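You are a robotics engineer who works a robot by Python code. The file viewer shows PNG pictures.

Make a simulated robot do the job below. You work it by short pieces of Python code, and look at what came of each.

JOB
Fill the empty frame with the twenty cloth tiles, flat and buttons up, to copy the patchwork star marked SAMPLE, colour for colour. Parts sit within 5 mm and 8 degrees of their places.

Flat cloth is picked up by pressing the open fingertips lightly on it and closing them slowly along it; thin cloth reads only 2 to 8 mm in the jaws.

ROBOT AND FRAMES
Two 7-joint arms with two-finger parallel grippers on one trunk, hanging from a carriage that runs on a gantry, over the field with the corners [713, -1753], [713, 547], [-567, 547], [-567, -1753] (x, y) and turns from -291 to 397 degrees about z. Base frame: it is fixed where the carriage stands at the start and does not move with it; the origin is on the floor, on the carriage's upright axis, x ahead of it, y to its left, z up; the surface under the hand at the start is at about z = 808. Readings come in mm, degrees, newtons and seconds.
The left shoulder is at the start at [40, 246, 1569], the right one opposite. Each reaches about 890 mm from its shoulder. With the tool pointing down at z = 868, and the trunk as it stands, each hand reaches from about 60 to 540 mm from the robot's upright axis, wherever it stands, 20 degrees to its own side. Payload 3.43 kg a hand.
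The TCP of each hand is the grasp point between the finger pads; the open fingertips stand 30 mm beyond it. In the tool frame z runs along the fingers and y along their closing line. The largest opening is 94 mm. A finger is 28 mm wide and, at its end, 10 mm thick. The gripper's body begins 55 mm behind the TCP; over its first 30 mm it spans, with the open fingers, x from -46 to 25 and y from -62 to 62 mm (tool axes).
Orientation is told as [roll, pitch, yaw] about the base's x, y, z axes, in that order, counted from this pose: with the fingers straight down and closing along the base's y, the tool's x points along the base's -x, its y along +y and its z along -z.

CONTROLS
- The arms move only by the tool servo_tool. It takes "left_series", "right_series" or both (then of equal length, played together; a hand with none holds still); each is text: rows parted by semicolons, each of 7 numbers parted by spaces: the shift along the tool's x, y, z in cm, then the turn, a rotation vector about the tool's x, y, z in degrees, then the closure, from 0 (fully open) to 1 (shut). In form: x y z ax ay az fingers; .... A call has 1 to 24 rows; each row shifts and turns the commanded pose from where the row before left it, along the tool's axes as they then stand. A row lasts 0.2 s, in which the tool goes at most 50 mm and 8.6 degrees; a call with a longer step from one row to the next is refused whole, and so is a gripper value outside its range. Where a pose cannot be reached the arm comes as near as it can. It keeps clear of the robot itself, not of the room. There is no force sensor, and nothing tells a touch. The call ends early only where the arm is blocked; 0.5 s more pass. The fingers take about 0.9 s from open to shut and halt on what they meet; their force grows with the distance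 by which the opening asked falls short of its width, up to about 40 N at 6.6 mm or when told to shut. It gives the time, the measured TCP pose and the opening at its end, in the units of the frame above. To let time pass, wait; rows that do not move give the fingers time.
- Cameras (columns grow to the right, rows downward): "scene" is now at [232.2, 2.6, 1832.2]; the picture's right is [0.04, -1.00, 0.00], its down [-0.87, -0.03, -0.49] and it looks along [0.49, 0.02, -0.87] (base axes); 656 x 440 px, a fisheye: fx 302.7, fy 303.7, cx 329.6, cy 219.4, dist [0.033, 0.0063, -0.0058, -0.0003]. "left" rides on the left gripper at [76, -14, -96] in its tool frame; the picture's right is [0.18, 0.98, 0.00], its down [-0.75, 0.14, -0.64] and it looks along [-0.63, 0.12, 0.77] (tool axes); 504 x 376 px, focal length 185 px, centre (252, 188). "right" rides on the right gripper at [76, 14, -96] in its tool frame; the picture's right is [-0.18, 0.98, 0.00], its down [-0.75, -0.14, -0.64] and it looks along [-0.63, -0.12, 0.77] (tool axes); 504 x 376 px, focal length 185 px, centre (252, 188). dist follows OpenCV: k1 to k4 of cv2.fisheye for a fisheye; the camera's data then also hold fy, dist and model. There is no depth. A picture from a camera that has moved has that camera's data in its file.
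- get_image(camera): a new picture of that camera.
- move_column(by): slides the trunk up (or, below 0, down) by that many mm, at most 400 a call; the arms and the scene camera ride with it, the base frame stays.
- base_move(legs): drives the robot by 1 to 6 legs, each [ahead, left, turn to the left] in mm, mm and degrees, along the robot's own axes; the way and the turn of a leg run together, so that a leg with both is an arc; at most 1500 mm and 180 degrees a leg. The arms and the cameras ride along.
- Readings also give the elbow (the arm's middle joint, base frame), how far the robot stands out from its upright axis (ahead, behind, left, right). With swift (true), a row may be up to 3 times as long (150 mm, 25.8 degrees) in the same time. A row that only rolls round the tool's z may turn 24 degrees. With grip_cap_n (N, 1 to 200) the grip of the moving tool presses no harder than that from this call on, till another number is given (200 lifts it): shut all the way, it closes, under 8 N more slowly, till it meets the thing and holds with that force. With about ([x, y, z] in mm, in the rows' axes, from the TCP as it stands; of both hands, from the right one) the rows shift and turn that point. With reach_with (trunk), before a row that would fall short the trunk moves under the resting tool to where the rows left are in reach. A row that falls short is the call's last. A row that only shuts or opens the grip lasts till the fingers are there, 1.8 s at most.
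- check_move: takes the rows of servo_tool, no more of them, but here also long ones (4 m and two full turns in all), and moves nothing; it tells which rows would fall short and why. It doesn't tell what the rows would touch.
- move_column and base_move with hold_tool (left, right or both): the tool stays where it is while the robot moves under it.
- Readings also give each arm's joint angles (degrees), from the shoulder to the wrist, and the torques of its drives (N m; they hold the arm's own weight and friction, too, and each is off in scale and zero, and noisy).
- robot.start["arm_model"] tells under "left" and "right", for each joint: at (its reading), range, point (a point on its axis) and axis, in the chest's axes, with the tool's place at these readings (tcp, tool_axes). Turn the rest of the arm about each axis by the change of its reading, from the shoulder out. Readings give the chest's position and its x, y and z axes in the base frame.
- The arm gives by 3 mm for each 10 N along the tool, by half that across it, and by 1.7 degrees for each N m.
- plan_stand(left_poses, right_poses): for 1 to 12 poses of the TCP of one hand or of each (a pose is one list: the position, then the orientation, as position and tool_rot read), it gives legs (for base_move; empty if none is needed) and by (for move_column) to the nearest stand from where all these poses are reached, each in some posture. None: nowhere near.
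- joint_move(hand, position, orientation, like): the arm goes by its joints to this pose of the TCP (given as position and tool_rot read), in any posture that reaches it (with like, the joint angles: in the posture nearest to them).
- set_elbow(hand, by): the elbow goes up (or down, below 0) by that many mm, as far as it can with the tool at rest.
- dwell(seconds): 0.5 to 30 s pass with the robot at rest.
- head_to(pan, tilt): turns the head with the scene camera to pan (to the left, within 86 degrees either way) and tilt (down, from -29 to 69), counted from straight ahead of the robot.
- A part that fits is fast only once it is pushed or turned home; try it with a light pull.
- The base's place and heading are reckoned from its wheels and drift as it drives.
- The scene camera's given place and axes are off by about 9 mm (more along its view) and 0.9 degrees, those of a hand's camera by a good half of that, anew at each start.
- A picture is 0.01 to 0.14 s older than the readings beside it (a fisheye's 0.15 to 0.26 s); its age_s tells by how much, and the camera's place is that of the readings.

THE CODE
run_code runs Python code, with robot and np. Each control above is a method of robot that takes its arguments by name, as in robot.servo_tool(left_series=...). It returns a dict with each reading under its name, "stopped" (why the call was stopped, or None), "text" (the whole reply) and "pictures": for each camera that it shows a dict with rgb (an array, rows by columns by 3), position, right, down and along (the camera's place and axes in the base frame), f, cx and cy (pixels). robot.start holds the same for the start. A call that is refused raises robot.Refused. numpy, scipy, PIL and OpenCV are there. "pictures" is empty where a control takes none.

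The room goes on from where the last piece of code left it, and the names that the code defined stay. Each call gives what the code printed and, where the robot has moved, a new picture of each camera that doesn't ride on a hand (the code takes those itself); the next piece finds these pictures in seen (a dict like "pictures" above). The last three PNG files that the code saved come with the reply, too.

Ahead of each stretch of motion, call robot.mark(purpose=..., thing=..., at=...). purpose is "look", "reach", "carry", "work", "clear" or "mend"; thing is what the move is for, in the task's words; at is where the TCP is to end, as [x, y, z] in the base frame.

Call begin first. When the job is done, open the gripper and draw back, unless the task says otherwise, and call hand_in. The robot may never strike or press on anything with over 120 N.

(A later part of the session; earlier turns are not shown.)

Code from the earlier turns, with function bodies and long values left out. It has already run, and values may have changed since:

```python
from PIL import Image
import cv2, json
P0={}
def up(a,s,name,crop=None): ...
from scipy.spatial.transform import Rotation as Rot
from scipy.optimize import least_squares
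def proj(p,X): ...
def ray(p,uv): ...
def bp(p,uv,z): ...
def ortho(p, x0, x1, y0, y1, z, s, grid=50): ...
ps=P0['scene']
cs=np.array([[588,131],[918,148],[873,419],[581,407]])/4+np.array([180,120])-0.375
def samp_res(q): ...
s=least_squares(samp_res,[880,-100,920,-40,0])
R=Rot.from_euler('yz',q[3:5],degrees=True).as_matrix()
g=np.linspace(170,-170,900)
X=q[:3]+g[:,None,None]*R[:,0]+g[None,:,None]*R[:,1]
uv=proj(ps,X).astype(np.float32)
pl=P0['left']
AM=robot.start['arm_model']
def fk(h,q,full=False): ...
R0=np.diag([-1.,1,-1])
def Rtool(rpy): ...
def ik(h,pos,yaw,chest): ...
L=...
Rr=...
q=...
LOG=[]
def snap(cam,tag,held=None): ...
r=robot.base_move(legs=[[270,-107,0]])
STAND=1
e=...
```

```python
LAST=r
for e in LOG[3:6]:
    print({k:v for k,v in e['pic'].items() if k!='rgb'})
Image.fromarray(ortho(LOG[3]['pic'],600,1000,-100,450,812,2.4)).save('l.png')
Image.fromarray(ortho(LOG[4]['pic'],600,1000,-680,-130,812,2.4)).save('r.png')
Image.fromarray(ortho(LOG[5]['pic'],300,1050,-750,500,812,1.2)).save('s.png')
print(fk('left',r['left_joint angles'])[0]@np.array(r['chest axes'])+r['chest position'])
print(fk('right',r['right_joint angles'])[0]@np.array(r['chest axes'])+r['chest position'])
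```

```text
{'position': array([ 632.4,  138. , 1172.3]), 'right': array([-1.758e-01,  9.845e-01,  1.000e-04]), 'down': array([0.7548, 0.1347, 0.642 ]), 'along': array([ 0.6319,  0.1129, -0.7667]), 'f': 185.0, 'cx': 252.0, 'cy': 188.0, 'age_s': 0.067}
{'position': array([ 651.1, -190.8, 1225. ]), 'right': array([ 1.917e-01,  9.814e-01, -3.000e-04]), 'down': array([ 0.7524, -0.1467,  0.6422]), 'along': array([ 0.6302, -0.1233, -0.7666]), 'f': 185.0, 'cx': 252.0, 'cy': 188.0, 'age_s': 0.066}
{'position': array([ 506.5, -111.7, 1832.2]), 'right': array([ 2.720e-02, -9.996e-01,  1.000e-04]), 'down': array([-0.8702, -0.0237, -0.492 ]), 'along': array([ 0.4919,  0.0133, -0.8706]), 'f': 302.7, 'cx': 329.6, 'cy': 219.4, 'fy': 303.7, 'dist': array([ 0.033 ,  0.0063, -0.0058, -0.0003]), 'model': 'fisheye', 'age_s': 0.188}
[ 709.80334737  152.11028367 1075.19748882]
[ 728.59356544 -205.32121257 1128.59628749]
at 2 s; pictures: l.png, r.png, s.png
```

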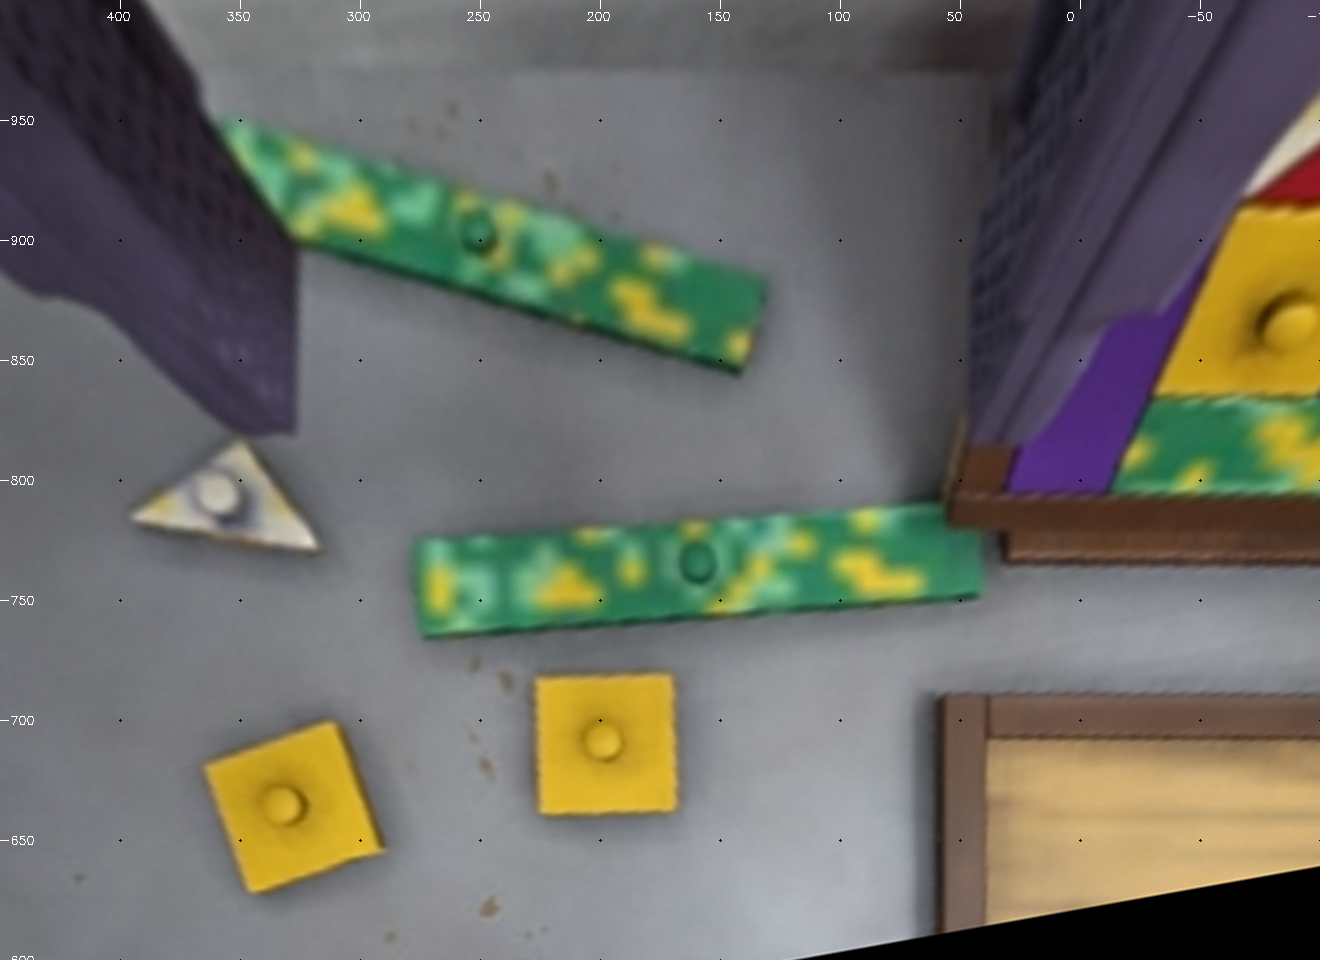

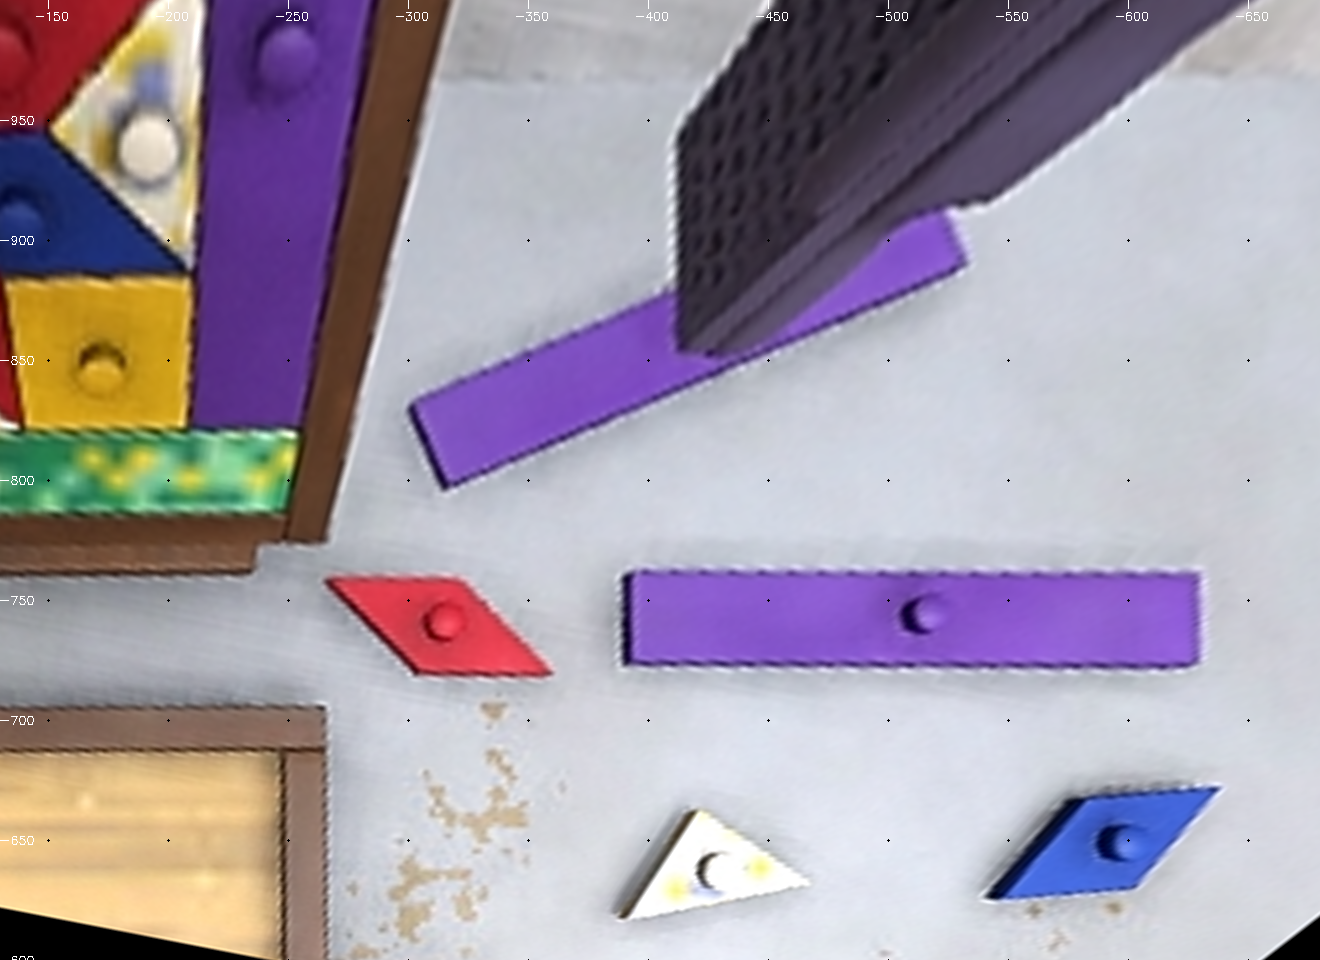

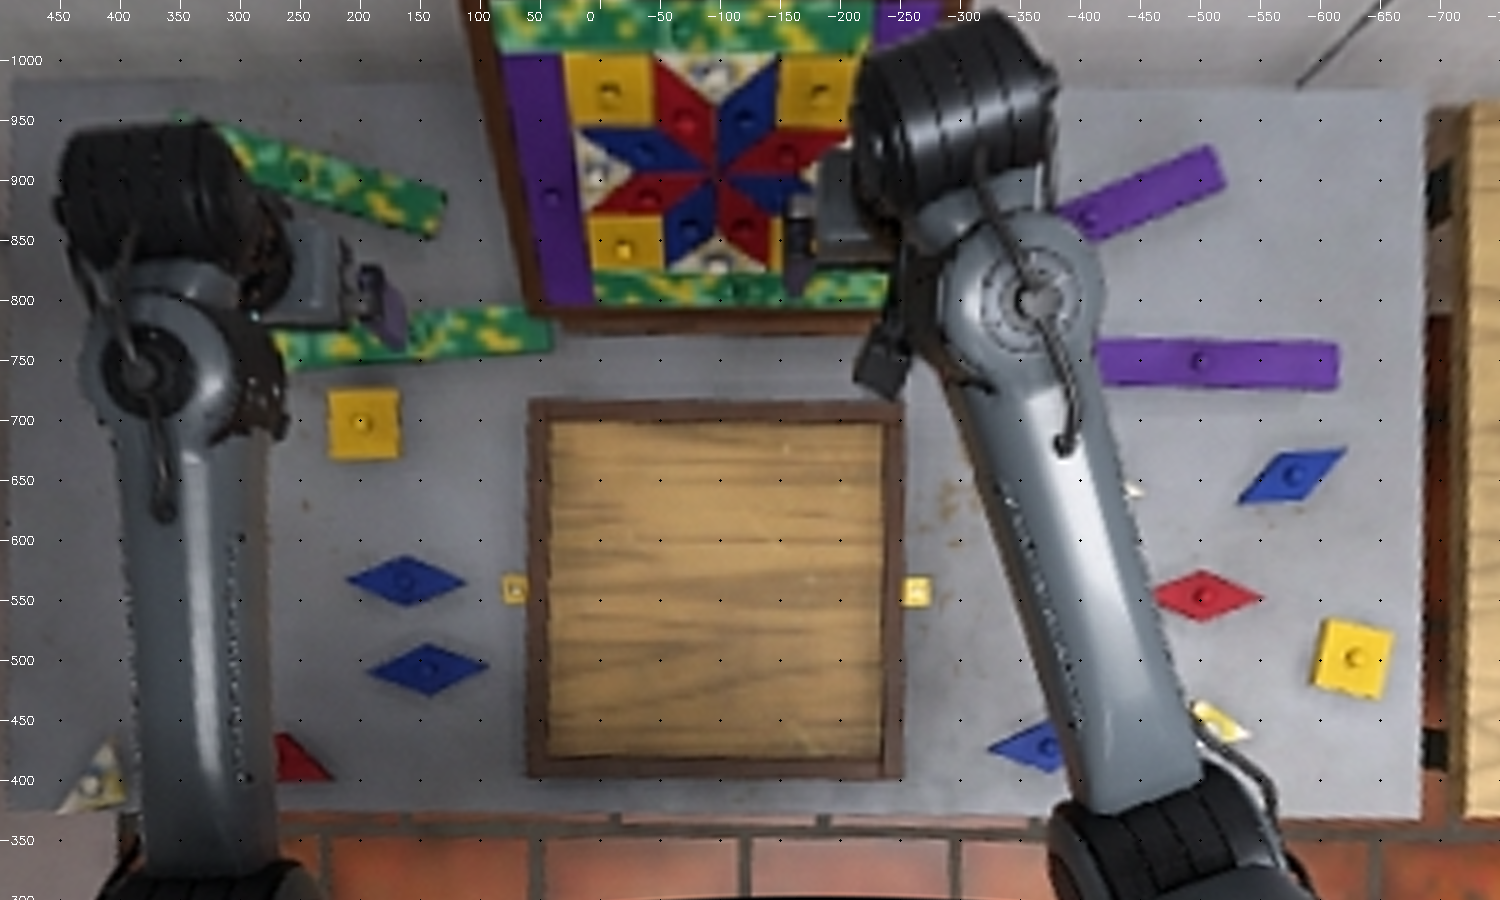

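```python
from scipy.interpolate import CubicSpline, PchipInterpolator
CMD={'left':dict(p=np.array([709.5,152.1,1075.0]),R=Rtool([0,0,-0.5]),w=94.),
     'right':dict(p=np.array([728.2,-205.3,1128.9]),R=Rtool([0,0,-0.5]),w=94.)}
def yaw_of(R): return Rot.from_matrix(R@R0).as_euler('xyz',degrees=True)[2]
def rows_from(h,poses):
    p,R=CMD[h]['p'].copy(),CMD[h]['R'].copy(); out=[]
    for (pp,RR,w) in poses:
        d=np.round(R.T@(pp-p)/10,4); a=np.round(Rot.from_matrix(R.T@RR).as_rotvec(degrees=True),3)
        out.append(' '.join('%.4f'%v for v in (*d,*a,np.clip(1-w/94.,0,1))))
        p=p+R@d*10; R=R@Rot.from_rotvec(a,degrees=True).as_matrix()
    return out,dict(p=p,R=R,w=w)
def path(h,wps,vmax=42.,amax=8.3,nmin=2,wfrac=(0.,1.),w=None,ease=0.6):
    # wps: list of [x,y,z,yaw]; smooth monotone curve through them, eased at both ends
    c=CMD[h]; pts=np.array([[*c['p'],yaw_of(c['R'])]]+[list(x) for x in wps],float)
    seg=np.maximum(np.linalg.norm(np.diff(pts[:,:3],axis=0),axis=1)/vmax,abs(np.diff(pts[:,3]))/amax)
    seg=np.maximum(seg,0.02)**0.75
    f=PchipInterpolator(np.r_[0,np.cumsum(seg)]/seg.sum(),pts)
    for n in range(nmin,80):
        u=np.arange(n+1)/n; u=(1-ease)*u+ease*(u*u*(3-2*u)); Q=f(u)
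        if np.linalg.norm(np.diff(Q[:,:3],axis=0),axis=1).max()<=vmax and abs(np.diff(Q[:,3])).max()<=amax: break
    w0=c['w']; w=w0 if w is None else w
    out=[]
    for i in range(1,n+1):
        k=np.clip((i/n-wfrac[0])/max(wfrac[1]-wfrac[0],1e-6),0,1)
        out.append((Q[i,:3].copy(),Rtool([0,0,Q[i,3]]),w0+(w-w0)*k))
    return out
def play(left=None,right=None,check=False,**kw):
    global LAST
    P={h:list(v) for h,v in(('left',left),('right',right)) if v}
    n=max(len(v) for v in P.values())
    for h in P: P[h]+= [P[h][-1]]*(n-len(P[h]))
    for i0 in range(0,n,24):
        args={};new={}
        for h in P:
            rows,new[h]=rows_from(h,P[h][i0:i0+24]); args[h+'_series']='; '.join(rows)
        if check: return robot.check_move(**args)['text']
        r=robot.servo_tool(**args,**kw); LAST=r
        for h in P: CMD[h]=new[h]
        if r['stopped']: print('STOPPED',r['stopped']); print(r['text']); raise RuntimeError('stopped')
    for h in P: rep(h)
    return r
def fkw(h,r):
    P,R=fk(h,r[h+'_joint angles']); C=np.array(r['chest axes']).T
    return C@P+np.array(r['chest position']),C@R
def rep(h):
    r=LAST;c=CMD[h]
    print(h,'t',r['time_s'],'cmd',c['p'].round(1),round(yaw_of(c['R']),1),'meas-cmd',(np.array(r[h+'_position'])-c['p']).round(1),'rot',r[h+'_tool_rot'],'fk-cmd',(fkw(h,r)[0]-c['p']).round(1),'w',r[h+'_gripper_width'],'q',r[h+'_joint angles'],'chest z',r['chest position'][2])
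def snap(cam,tag,held=None):
    r=robot.get_image(camera=cam); p=r['pictures'][cam]
    e=dict(cam=cam,tag=tag,pic=p,r={k:v for k,v in LAST.items() if k not in('pictures','text')},stand=STAND,held=held,idx=len(LOG),
           cmd={k:np.copy(v) for k,v in CMD[cam].items()} if cam in CMD else None)
    LOG.append(e); return e
for e in LOG[:3]: e['r']={k:v for k,v in robot.start.items() if k not in('pictures','text')}
for e in LOG[3:6]: e['r']={k:v for k,v in LAST.items() if k not in('pictures','text')}
pl_=path('left',[[762,158,1085,4]],w=32,nmin=6); pr_=path('right',[[740,-507,1085,0]],w=32)
print(play(pl_,pr_,check=True))
robot.mark(purpose='reach',thing='green border strip (left hand), purple border strip (right hand)',at=[762,158,895])
r=play(pl_,pr_); print(r['text']); print(r['pictures'].keys())
snap('left','high');snap('right','high')
r=robot.move_column(by=-190); LAST=r; print(r['text'])
for h in CMD: CMD[h]['p'][2]-=190; rep(h)
a=snap('left','hover G1');b=snap('right','hover P1')
up(a['pic']['rgb'],3,'l.png'); up(b['pic']['rgb'],3,'r.png')
```

```text
right hand would fall short: row 6, 7, 8, 9, 10 (row 6: the arm would meet the robot's body; short by 39.0 mm and 0.0 degrees; another posture of the arm reaches the last pose; with reach_with the robot looks for a place from which the rows are in reach)
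left t 5.0 cmd [ 762.  158. 1085.] 4.0 meas-cmd [ 0.6 -1.4  0.4] rot [0.1, -0.1, 4.2] fk-cmd [ 2.1 -0.4  0.4] w 32.1 q [9.4, 1.2, 2.0, 91.0, 4.8, -100.4, -2.2] chest z 1569.8
right t 5.0 cmd [ 740. -507. 1085.] -0.0 meas-cmd [ -6.6 129.1  16. ] rot [-0.2, -0.1, -0.5] fk-cmd [ -6.  129.9  15.5] w 57.0 q [9.3, -8.6, 18.4, 95.5, -44.1, -106.0, 25.8] chest z 1569.8
time_s: 5.0
left_position: [762.6, 156.6, 1085.4]
left_tool_rot: [0.1, -0.1, 4.2]
left_gripper_width: 32.1
left_joint angles: [9.4, 1.2, 2.0, 91.0, 4.8, -100.4, -2.2]
left_joint torques: [13.96, 0.63, -0.44, 9.6, 0.01, -0.05, -0.02]
left_elbow: [404.5, 143.1, 1243.0]
right_position: [733.4, -377.9, 1101.0]
right_tool_rot: [-0.2, -0.1, -0.5]
right_gripper_width: 57.0
right_joint angles: [9.3, -8.6, 18.4, 95.5, -44.1, -106.0, 25.8]
right_joint torques: [13.28, -0.74, -1.64, 8.82, 0.26, 0.1, 0.06]
right_elbow: [398.2, -317.8, 1243.0]
right hand out of reach, approached as far as the arm can: row 6 (row 6: the arm would meet the robot's body; short by 17.0 mm and 0.0 degrees)
left joints allow a turn about the tool's z of: [10.0, -230.0]
right joints allow a turn about the tool's z of: [220.0, 0.0]
trunk travel left (down, up): [-722.0, 59.0]
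robot x, y, heading: [277.7, -115.1, -0.4]
stands out: [533.0, 94.0, 324.0, 348.0]
chest position: [275.3, -112.3, 1569.8]
chest axes: [[1.0, -0.0086, -0.0002], [0.0086, 1.0, 0.0001], [0.0002, -0.0001, 1.0]]
head pan, tilt: [2.1, 60.5]
dict_keys([])
time_s: 7.9
left_position: [763.5, 157.0, 894.8]
left_tool_rot: [0.0, -0.2, 4.0]
left_gripper_width: 32.1
left_joint angles: [9.3, 1.2, 2.1, 91.3, 4.5, -100.6, -2.0]
left_joint torques: [13.74, 0.19, -0.12, 9.05, -0.01, 0.1, -0.06]
left_elbow: [403.2, 140.2, 1049.7]
right_position: [733.5, -377.5, 912.4]
right_tool_rot: [-0.2, -0.1, -0.5]
right_gripper_width: 57.0
right_joint angles: [9.5, -8.8, 18.7, 95.7, -44.5, -106.4, 26.0]
right_joint torques: [12.92, -0.57, -1.71, 8.14, 0.13, 0.26, 0.09]
right_elbow: [398.8, -319.1, 1051.8]
trunk travel left (down, up): [-532.0, 249.0]
robot x, y, heading: [277.7, -115.1, -0.4]
stands out: [533.0, 94.0, 324.0, 348.0]
chest position: [274.6, -112.2, 1378.7]
chest axes: [[1.0, -0.0086, 0.0001], [0.0086, 1.0, 0.0], [-0.0001, 0.0, 1.0]]
head pan, tilt: [2.1, 60.5]
left t 7.9 cmd [762. 158. 895.] 4.0 meas-cmd [ 1.5 -1.  -0.2] rot [0.0, -0.2, 4.0] fk-cmd [ 0.8 -0.1  0.5] w 32.1 q [9.3, 1.2, 2.1, 91.3, 4.5, -100.6, -2.0] chest z 1378.7
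right t 7.9 cmd [ 740. -507.  895.] -0.0 meas-cmd [ -6.5 129.5  17.4] rot [-0.2, -0.1, -0.5] fk-cmd [ -6.3 129.3  16.8] w 57.0 q [9.5, -8.8, 18.7, 95.7, -44.5, -106.4, 26.0] chest z 1378.7
at 8 s; pictures: scene, l.png, r.png
```

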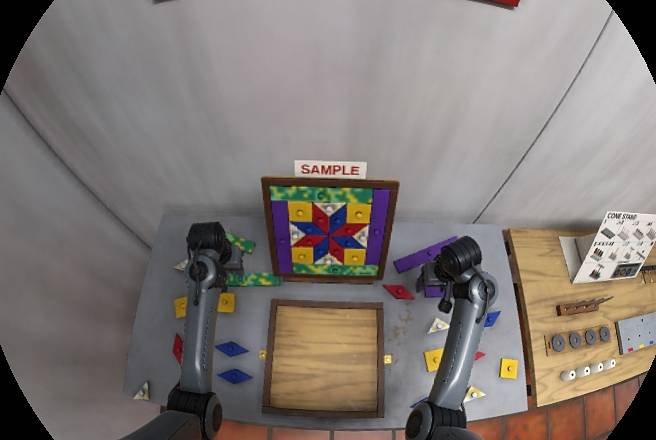

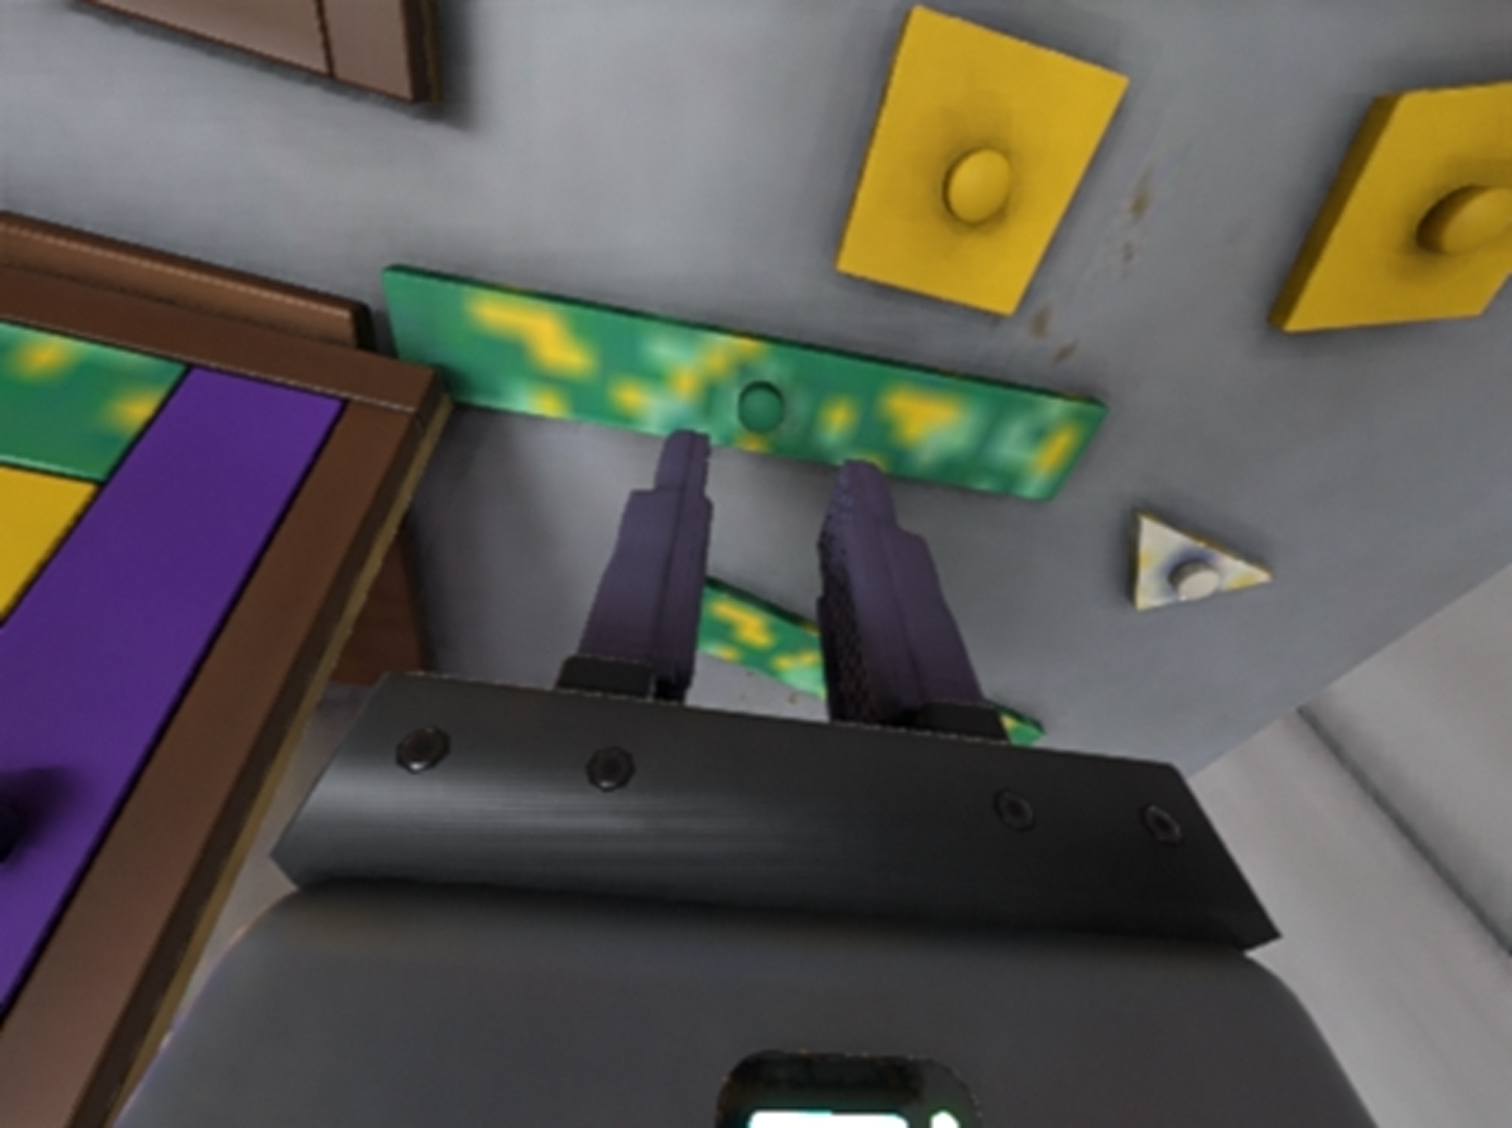

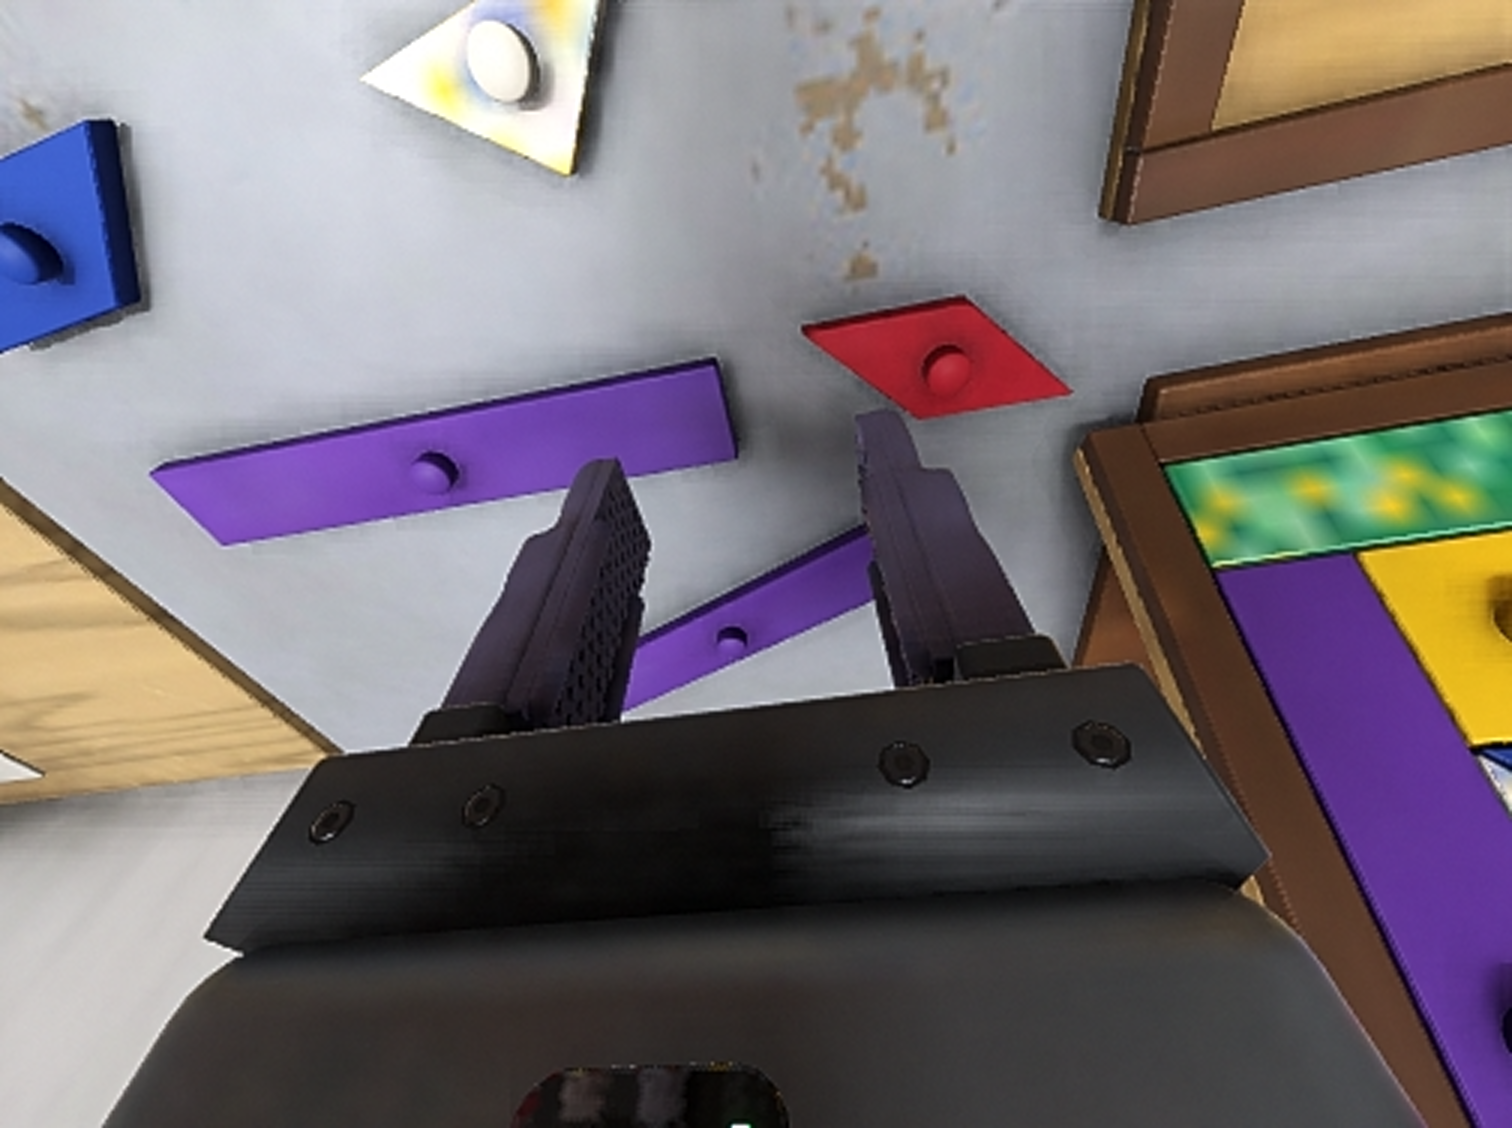

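```python
CMD['right']=dict(p=np.array([733.6,-377.7,912.0]),R=Rtool([-0.1,-0.1,-0.5]),w=57.)
src=r'''
CAMT={'left':np.array([76.,-14,-96]),'right':np.array([76.,14,-96])}
def camR_nom(h):
    p=P0[h]; Rt=Rtool([0,0,0]); 
    s=1 if h=='left' else -1
    a=np.array([-0.6307,0.1186*s,0.7669]); a/=np.linalg.norm(a)
    r=np.array([0.1841*s,0.9829,0.]); r-=a*(r@a); r/=np.linalg.norm(r)
    return np.stack([r,np.cross(a,r),a],1)
CAMR={h:camR_nom(h) for h in CAMT}
def toolpose(e):
    if 'tp' in e: return e['tp']
    h=e['cam']; p=e['pic']; r=e['r']
    Rc=np.stack([p['right'],p['down'],p['along']],1)
    R=Rot.from_matrix(np.stack([Rc@CAMR[h].T,Rtool(r[h+'_tool_rot']),fkw(h,r)[1]])).mean().as_matrix()
    P=(p['position']-R@CAMT[h]+np.array(r[h+'_position']))/2
    e['tp']=(P,R); return e['tp']
def R2(a):
    a=np.radians(a); return np.array([[np.cos(a),-np.sin(a)],[np.sin(a),np.cos(a)]])
def Rz(a):
    M=np.eye(3); M[:2,:2]=R2(a); return M
def rv(v): return Rot.from_rotvec(np.radians(v)).as_matrix()
def tool_est(e,V):
    P,R=toolpose(e); d=V.get('im%d'%e['idx'],np.zeros(6))
    P=P+d[:3]; R=rv(d[3:])@R
    if e['stand']==0:
        b=V['drift']; P=Rz(b[2])@P+np.array([b[0],b[1],0]); R=Rz(b[2])@R
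    return P,R
def cam_est(e,V):
    P,R=tool_est(e,V); h=e['cam']; c=V['he_'+h]
    Rc=R@rv(c[3:6])@CAMR[h]
    return dict(position=P+R@(CAMT[h]+c[:3]),right=Rc[:,0],down=Rc[:,1],along=Rc[:,2],f=185.+c[6],cx=251.5,cy=187.5,rgb=e['pic']['rgb'])
def shape(n,V):
    k=n[0]
    if k in 'GP': a,b=V['strip']/2; return np.array([[a,b],[-a,b],[-a,-b],[a,-b]])
    if k=='S': a=V['sq'][0]/2; return np.array([[a,a],[-a,a],[-a,-a],[a,-a]])
    if k in 'RB': a,b=V['dia']/2; return np.array([[a,0],[0,b],[-a,0],[0,-b]])
    if k=='T': a,b=V['tri']; return np.array([[2*b/3,0],[-b/3,a/2],[-b/3,-a/2]])
def state_of(n,e):
    # key of the pose that tile n has in picture e
    key=n
    for i,k in HIST.get(n,[]):
        if e['idx']>=i: key=k
    return key
def poly3(n,key,e,V):
    # top and bottom outline
    t=V['th'][0]
    if n=='Fo' or n=='Fi':
        f=V['frame']; a=V['fsz'][0 if n=='Fi' else 1]/2
        q=np.array([[a,a],[-a,a],[-a,-a],[a,-a]]); q=q if n=='Fo' else q[::-1]
        q=q@R2(f[2]).T+f[:2]; zt=V['zt'][0]
        top=np.c_[q,np.full(4,zt+V['fz'][1])]; bot=np.c_[q,np.full(4,zt+(V['fz'][0] if n=='Fi' else 0))]
        return top,bot
    q=shape(n,V); s=V[key]
    if '@h' in key:   # held: x,y,yaw,z of the top,tilts in the hand's level frame
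        P,R=tool_est(e,V); M=R@R0; T=rv([s[4],s[5],0])@Rz(s[2]); o=np.array([s[0],s[1],s[3]])
        top=(np.c_[q,np.zeros(len(q))]@T.T+o)@M.T+P; bot=(np.c_[q,np.full(len(q),-t)]@T.T+o)@M.T+P
        return top,bot
    q=q@R2(s[2]).T+s[:2]; z=V['zt'][0]+(V['fz'][0] if '@f' in key else 0)
    return np.c_[q,np.full(len(q),z+t)],np.c_[q,np.full(len(q),z)]
'''
exec(src); open('m1.py','w').write(src)
HIST={}
V={'he_left':np.zeros(7),'he_right':np.zeros(7),'drift':np.zeros(3),'zt':np.array([808.]),'th':np.array([5.]),
 'strip':np.array([237.,39.]),'sq':np.array([57.]),'dia':np.array([104.,43.]),'tri':np.array([79.,39.5]),
 'frame':np.array([551.,-105,0]),'fsz':np.array([279.,315.]),'fz':np.array([4.,10.])}
T0={'G1':(763,158,94.5),'G2':(897,247,73.7),'P1':(742,-508,90),'P2':(860,-412,-67.3),
 'S1':(690,196,1),'S2':(663,327,18),'S3':(543,-404,7),'S4':(497,-634,-10),
 'T1':(789,352,-8),'T2':(388,421,-121),'T3':(637,-420,14),'T4':(435,-515,12),
 'R1':(531,315,21),'R2':(410,269,68),'R3':(740,-308,67),'R4':(547,-508,90),
 'B1':(555,158,90),'B2':(483,141,93),'B3':(647,-582,-63),'B4':(421,-380,94)}
for n,v in T0.items(): V[n]=np.array(v,float)
TILES=list(T0)
def blobs(e):
    im=e['pic']['rgb']; hsv=cv2.cvtColor(cv2.GaussianBlur(im,(3,3),0.7),cv2.COLOR_RGB2HSV); H,S,Vv=[hsv[...,i].astype(int) for i in range(3)]
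    M={'R':((H<6)|(H>168))&(S>130)&(Vv>70),'B':(H>105)&(H<122)&(S>130)&(Vv>60),'S':(H>18)&(H<32)&(S>150)&(Vv>110),'P':(H>125)&(H<145)&(S>110)&(Vv>90)}
    out=[]; c=cam_est(e,V)
    for n in TILES:
        if n[0] not in M: continue
        top,bot=poly3(n,n,e,V); uv=proj(c,top)
        if uv.min()<3 or uv[:,0].max()>500 or uv[:,1].max()>372: continue
        m=cv2.moments(uv.astype(np.float32)); cen=np.array([m['m10'],m['m01']])/m['m00']
        N,lab,st,ce=cv2.connectedComponentsWithStats(M[n[0]].astype(np.uint8))
        for i in range(1,N):
            if np.linalg.norm(ce[i]-cen)<18 and 0.8<st[i,4]/abs(m['m00'])<1.35: out.append((e,n,ce[i]))
    return out
HE=[e for e in LOG if e['cam']!='scene']
obs=sum([blobs(e) for e in HE],[]); print(len(obs))
keys=['he_left','he_right','drift']+sorted({o[1] for o in obs})
def pack(keys): return np.concatenate([V[k] for k in keys])
def unpack(x,keys):
    W=dict(V); i=0
    for k in keys: W[k]=x[i:i+len(V[k])]; i+=len(V[k])
    return W
x0=pack(keys)
def f(x):
    W=unpack(x,keys); out=[]
    for e,n,c in obs:
        uv=proj(cam_est(e,W),poly3(n,n,e,W)[0]); a=uv;b=np.roll(uv,-1,0); cr=a[:,0]*b[:,1]-a[:,1]*b[:,0]
        out+=list((((a+b)*cr[:,None]).sum(0)/(3*cr.sum())-c)/0.7)
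    for h in('left','right'): out+=list(W['he_'+h]/[3,3,3,.5,.5,.5,.1])
    out+=list(W['drift']/[5,5,.3]); out+=list((x-x0)[17:]/20)
    return np.array(out)
s=least_squares(f,x0,loss='soft_l1'); V.update(unpack(s.x,keys))
for k in keys: print(k,V[k].round(2))
print(np.abs(s.fun[:2*len(obs)]).round(1))
def overlay(e,name,s=3,crop=None,meas=None):
    c=cam_est(e,V); im=cv2.resize(e['pic']['rgb'],None,fx=s,fy=s,interpolation=cv2.INTER_CUBIC)
    for n in TILES+['Fi','Fo']:
        top,bot=poly3(n,state_of(n,e),e,V)
        for a,b in zip(top,np.roll(top,-1,0)):
            X=a+np.linspace(0,1,int(np.linalg.norm(b-a)/3)+2)[:,None]*(b-a); X=X[(X-c['position'])@c['along']>20]
            for u in (proj(c,X)+.5)*s-.5:
                if abs(u).max()<5000: cv2.circle(im,tuple(np.round(u*16).astype(int).tolist()),12,(0,255,255),-1,cv2.LINE_AA,4)
    if meas:
        for m in meas:
            if m['e'] is e: cv2.circle(im,tuple(np.round(((m['uv']+.5)*s-.5)*16).astype(int).tolist()),36,(255,0,255) if m['which']==0 else (255,128,0),1,cv2.LINE_AA,4)
    if crop: im=im[crop[1]*s:crop[3]*s,crop[0]*s:crop[2]*s]
    Image.fromarray(im).save(name)
overlay(LOG[-2],'l.png'); overlay(LOG[-1],'r.png'); overlay(LOG[1],'s.png')
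```

```text
29
he_left [ 0.88 -2.3  -2.48  0.45 -0.17 -0.04 -0.  ]
he_right [-0.37  4.26 -2.73 -0.17 -0.43  0.35 -0.  ]
drift [ 0.73 -0.18 -0.1 ]
B1 [559.1  156.98  89.93]
B2 [485.36 138.99  94.19]
B3 [ 650.11 -585.82  -64.19]
B4 [ 422.04 -380.87   93.95]
P1 [ 744.5  -503.28   82.63]
P2 [ 862.96 -409.38  -67.77]
R1 [534.66 314.26  21.35]
R2 [411.81 266.59  68.  ]
R3 [ 743.66 -308.23   63.76]
R4 [ 548.52 -510.47   89.91]
S1 [690.55 193.64   1.03]
S2 [664.13 322.89  18.  ]
S3 [ 544.73 -405.37    7.  ]
S4 [ 494.69 -637.37  -10.  ]
[0.1 0.4 0.2 0.3 0.2 0.  0.  0.  0.2 0.2 0.4 0.  0.1 0.1 0.  0.  0.  0.
 0.2 0.  1.7 0.3 0.  0.  0.  0.  0.3 0.2 0.1 0.3 0.  0.  0.3 0.1 0.3 0.
 0.  0.1 0.1 0.2 0.  0.  0.1 0.1 0.2 0.1 0.1 0.  0.  0.  0.5 0.3 0.  0.1
 0.1 0.  0.1 0.1]
at 8 s; pictures: l.png, r.png, s.png
```

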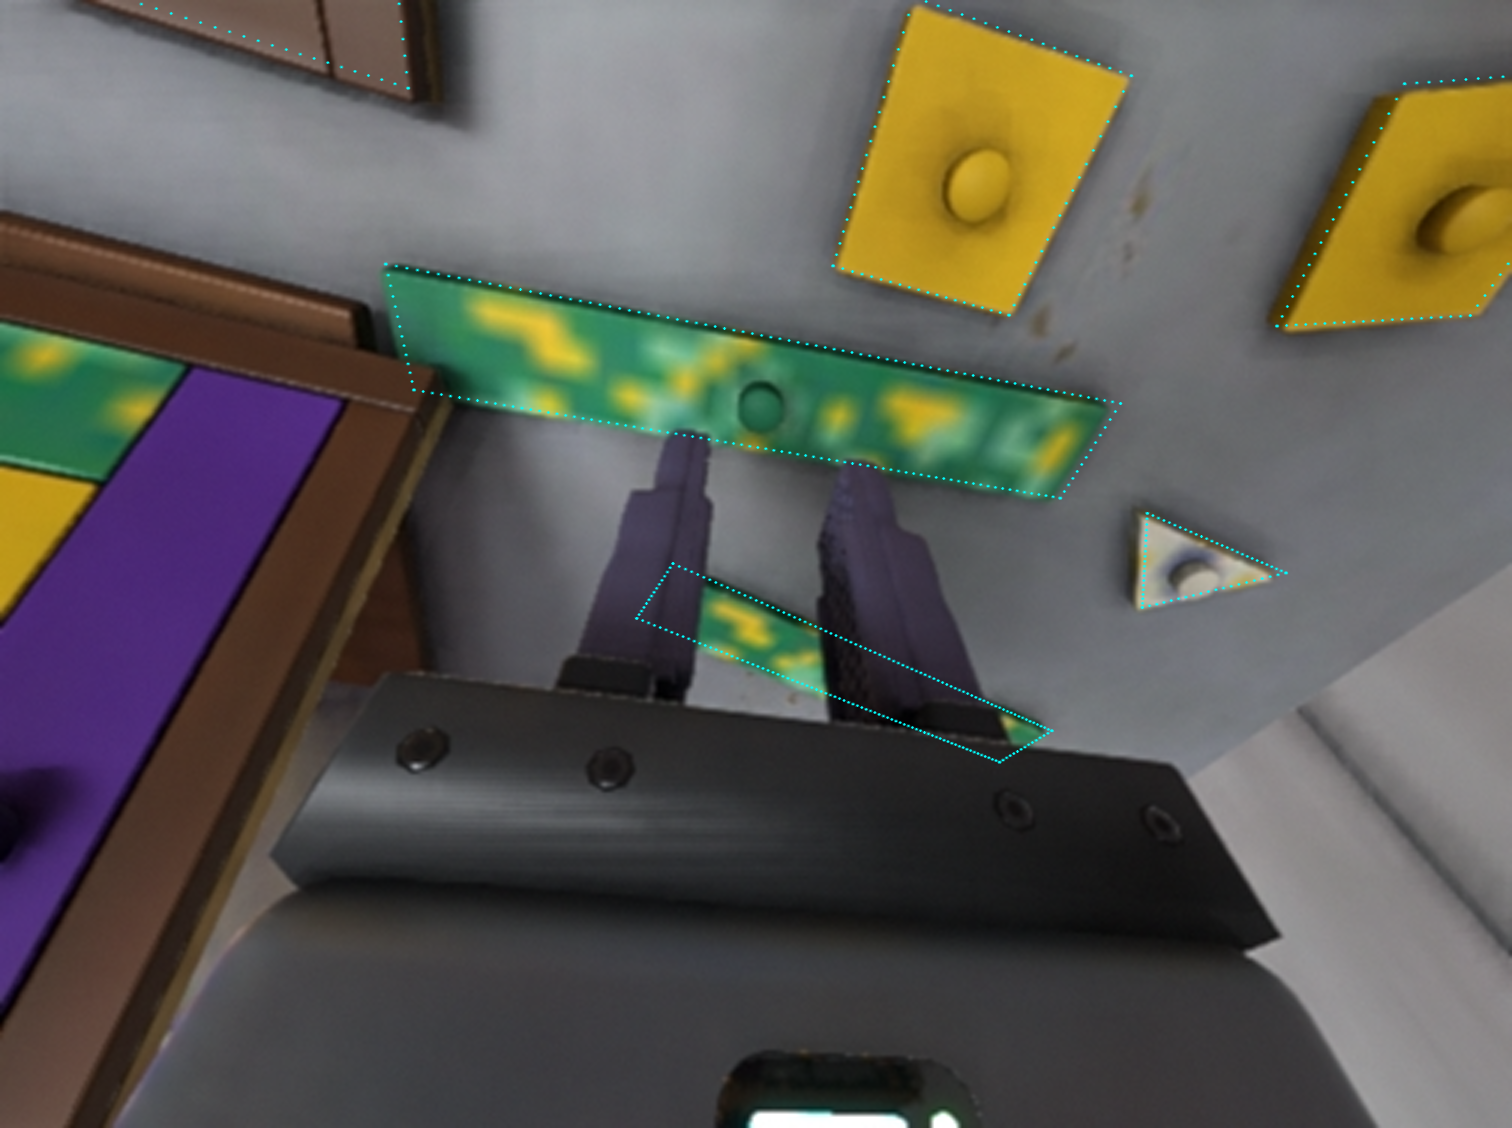

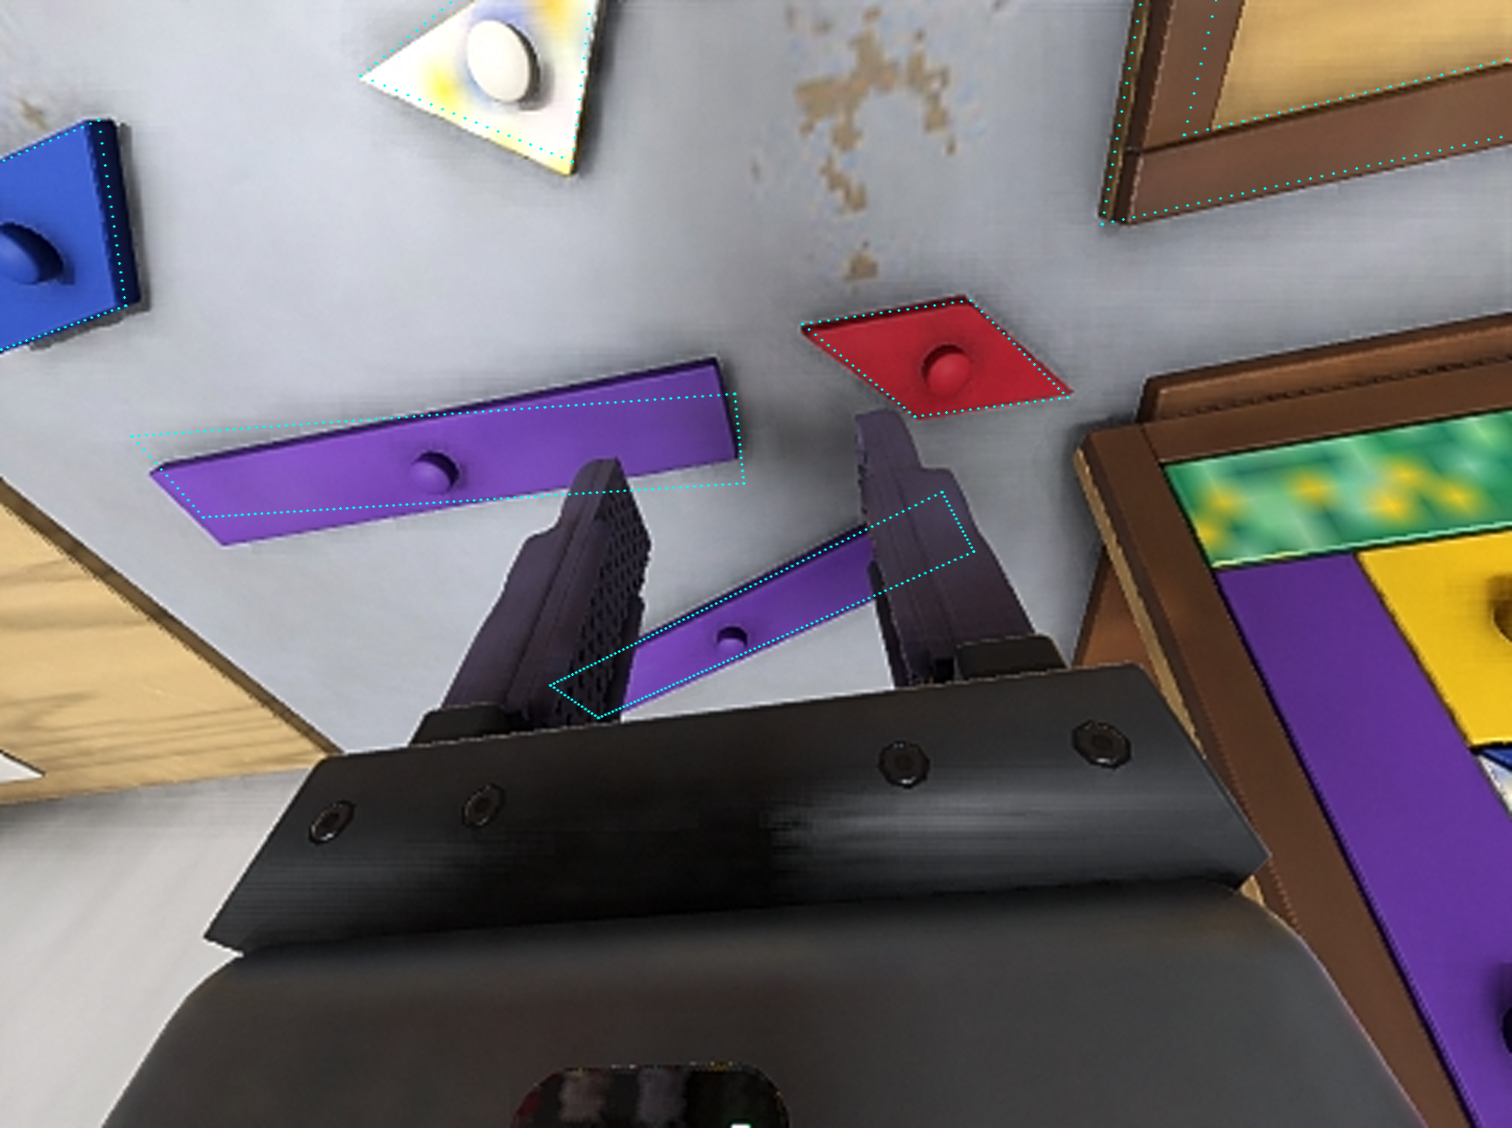

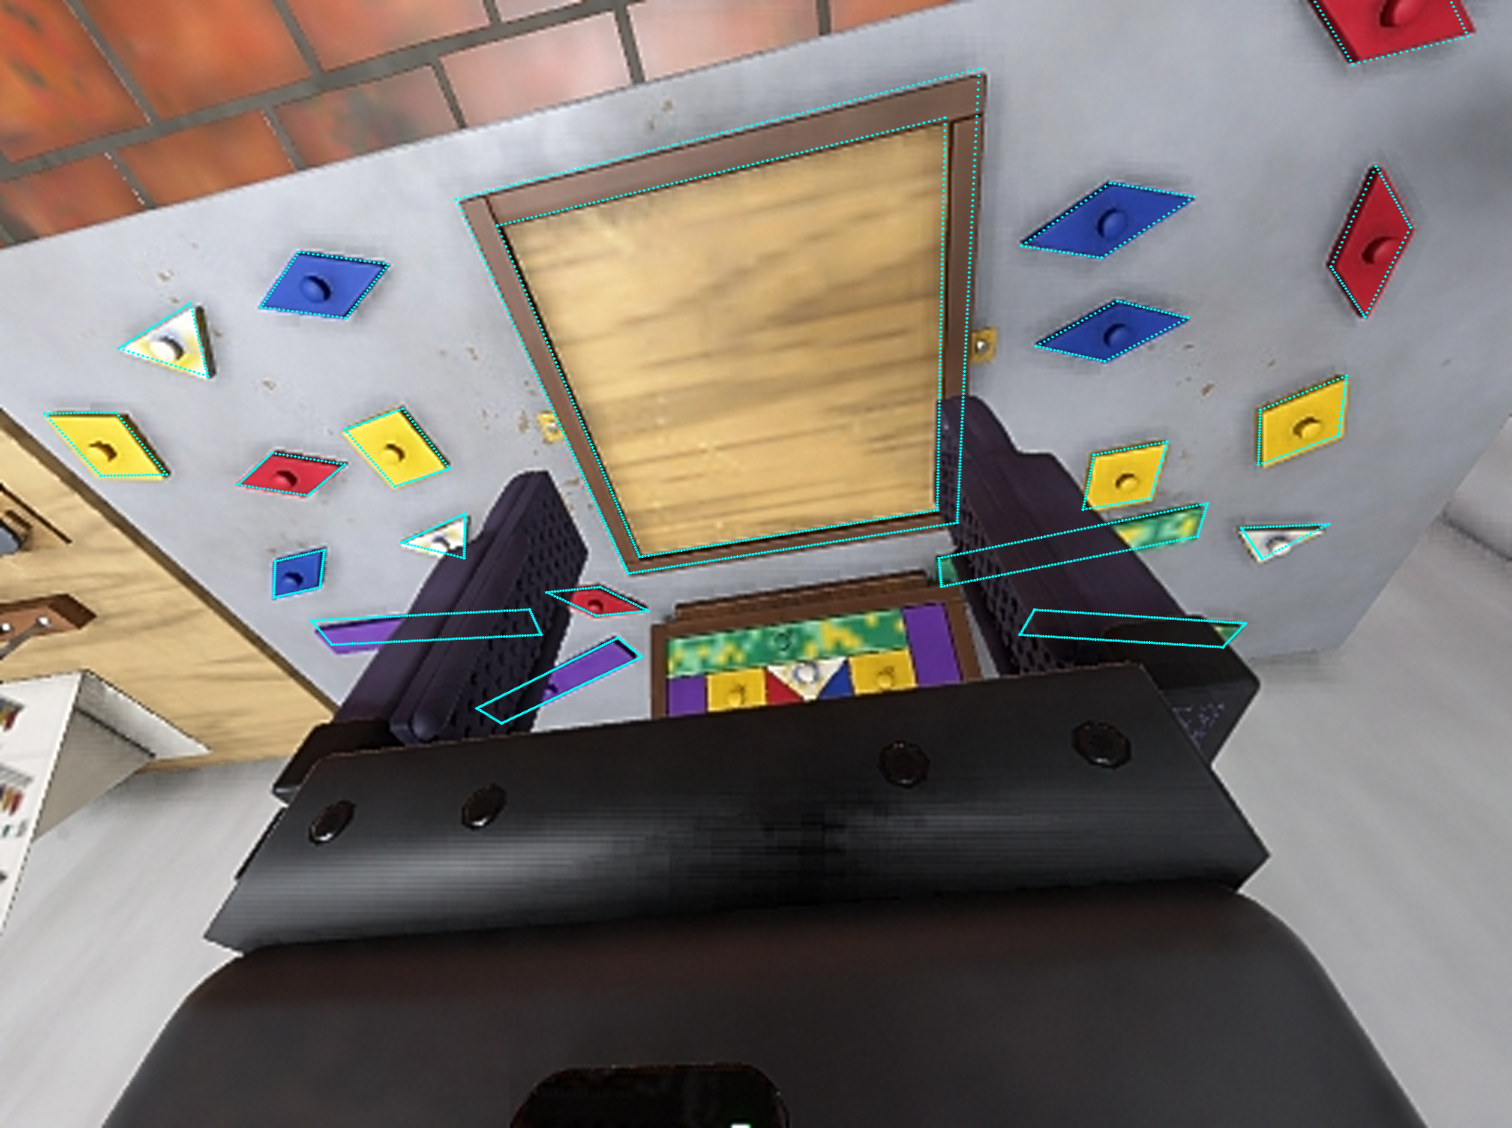

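```python
V['P1'][2]=90; V['P1'][1]=-506; V['frame'][:]=[552.5,-103.5,0]
try:
    import matplotlib; matplotlib.use('Agg'); import matplotlib.pyplot as plt; HAVE=True
except Exception as ex: print(ex); HAVE=False
def ycc(e):
    if 'ycc' not in e: e['ycc']=cv2.cvtColor(e['pic']['rgb'].astype(np.float32),cv2.COLOR_RGB2YCrCb)
    return e['ycc']
up(LOG[-2]['pic']['rgb'],10,'l.png',(220,40,370,160))
a=LOG[-1]['pic']['rgb'][85:165,190:370]
Image.fromarray(cv2.resize(a,None,fx=8,fy=8,interpolation=cv2.INTER_NEAREST)).save('r.png')
np.set_printoptions(linewidth=200,suppress=True)
print(ycc(LOG[-2])[92:106,305:309].transpose(2,1,0).round())
print(ycc(LOG[-1])[164:180,110:114].transpose(2,1,0).round())
print(ycc(LOG[-1])[122:140,180:184].transpose(2,1,0).round())
import os; print(os.cpu_count())
```

```text
No module named 'matplotlib'
[[[145. 146. 148. 145. 131.  91.  68.  75.  82.  86.  93.  95.  98.  99.]
  [145. 145. 146. 146. 137. 100.  69.  73.  80.  84.  90.  95.  98. 100.]
  [145. 146. 146. 148. 143. 111.  75.  71.  77.  81.  84.  93.  97.  98.]
  [146. 146. 147. 148. 148. 125.  84.  70.  76.  81.  85.  94.  96.  97.]]

 [[ 29.  28.  28.  26.  21.  12.   6.   1.  -0.  -1.  -0.  -0.  -0.  -0.]
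  [ 28.  28.  28.  27.  23.  16.   8.   2.   0.  -1.  -1.  -0.  -0.  -1.]
  [ 28.  29.  29.  28.  25.  18.  10.   3.   0.  -1.  -0.  -0.  -1.  -1.]
  [ 29.  29.  29.  29.  26.  20.  12.   5.   0.  -1.  -1.  -1.  -1.  -1.]]

 [[-65. -65. -64. -57. -43. -23.  -7.   0.   2.   2.   2.   3.   2.   3.]
  [-65. -65. -64. -60. -48. -29. -11.  -1.   2.   2.   2.   2.   3.   2.]
  [-65. -64. -64. -62. -53. -35. -15.  -3.   2.   2.   3.   3.   2.   3.]
  [-65. -65. -65. -63. -56. -40. -20.  -5.   1.   2.   2.   2.   3.   3.]]]
[[[104. 104. 104. 105. 105. 103. 105. 103. 103. 101.  98.  88. 186. 167. 176. 179.]
  [105. 103. 104. 103. 105. 105. 103. 102. 102. 102.  97.  82. 183. 166. 177. 178.]
  [104. 103. 104. 103. 105. 103. 102. 102. 101. 101.  96. 105. 179. 168. 176. 179.]
  [104. 103. 104. 105. 103. 103. 102. 103. 102.  99.  93. 125. 174. 168. 177. 180.]]

 [[ 15.  15.  15.  16.  16.  16.  16.  17.  16.  16.  14.   9.   2.  -1.  -2.  -2.]
  [ 15.  15.  15.  15.  16.  16.  16.  17.  16.  16.  13.   8.   2.  -1.  -2.  -1.]
  [ 15.  15.  15.  15.  16.  16.  17.  16.  16.  16.  13.   6.   1.  -2.  -2.  -2.]
  [ 15.  15.  16.  16.  16.  16.  17.  16.  16.  15.  12.   5.   0.  -2.  -2.  -2.]]

 [[ 47.  47.  46.  46.  46.  46.  47.  47.  47.  47.  45.  33.  16.   7.   6.   5.]
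  [ 47.  47.  46.  47.  46.  46.  47.  47.  47.  47.  43.  31.  15.   7.   5.   6.]
  [ 47.  47.  47.  47.  47.  47.  47.  48.  48.  47.  41.  28.  13.   6.   5.   6.]
  [ 47.  47.  47.  47.  47.  47.  47.  48.  48.  47.  39.  24.  11.   6.   5.   5.]]]
[[[172. 167. 161. 159. 149. 145. 139. 159.  43.  38.  51. 102.  92.  92.  90.  91.  92.  92.]
  [171. 165. 160. 156. 148. 142. 140. 161.  45.  40.  64. 107.  92.  92.  91.  92.  91.  91.]
  [169. 163. 158. 153. 145. 141. 141. 116.  38.  41.  67. 104.  92.  91.  91.  89.  90.  91.]
  [165. 161. 156. 151. 153. 147. 156.  96.  38.  40.  84. 102.  89.  91.  89.  89.  90.  90.]]

 [[ -3.  -3.  -3.  -3.  -3.  -2.  -2.  -0.   3.   7.   9.  12.  13.  13.  13.  13.  13.  13.]
  [ -3.  -2.  -3.  -3.  -3.  -2.  -2.  -0.   3.   7.  11.  12.  13.  13.  13.  13.  13.  13.]
  [ -3.  -3.  -3.  -3.  -3.  -2.  -1.   0.   4.   7.  11.  13.  13.  13.  13.  13.  13.  13.]
  [ -3.  -3.  -3.  -3.  -3.  -2.  -1.   1.   5.   9.  11.  13.  13.  13.  13.  13.  13.  13.]]

 [[  6.   6.   7.   7.   6.   7.   7.  10.  15.  23.  32.  41.  46.  46.  46.  46.  46.  46.]
  [  6.   7.   7.   6.   6.   7.   7.  11.  17.  25.  34.  42.  46.  46.  46.  46.  46.  45.]
  [  6.   6.   6.   6.   6.   7.   8.  12.  19.  27.  36.  43.  46.  47.  46.  46.  45.  45.]
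  [  6.   7.   7.   6.   7.   7.   9.  14.  21.  29.  38.  44.  46.  46.  46.  46.  46.  45.]]]
2
at 8 s; pictures: l.png, r.png
```

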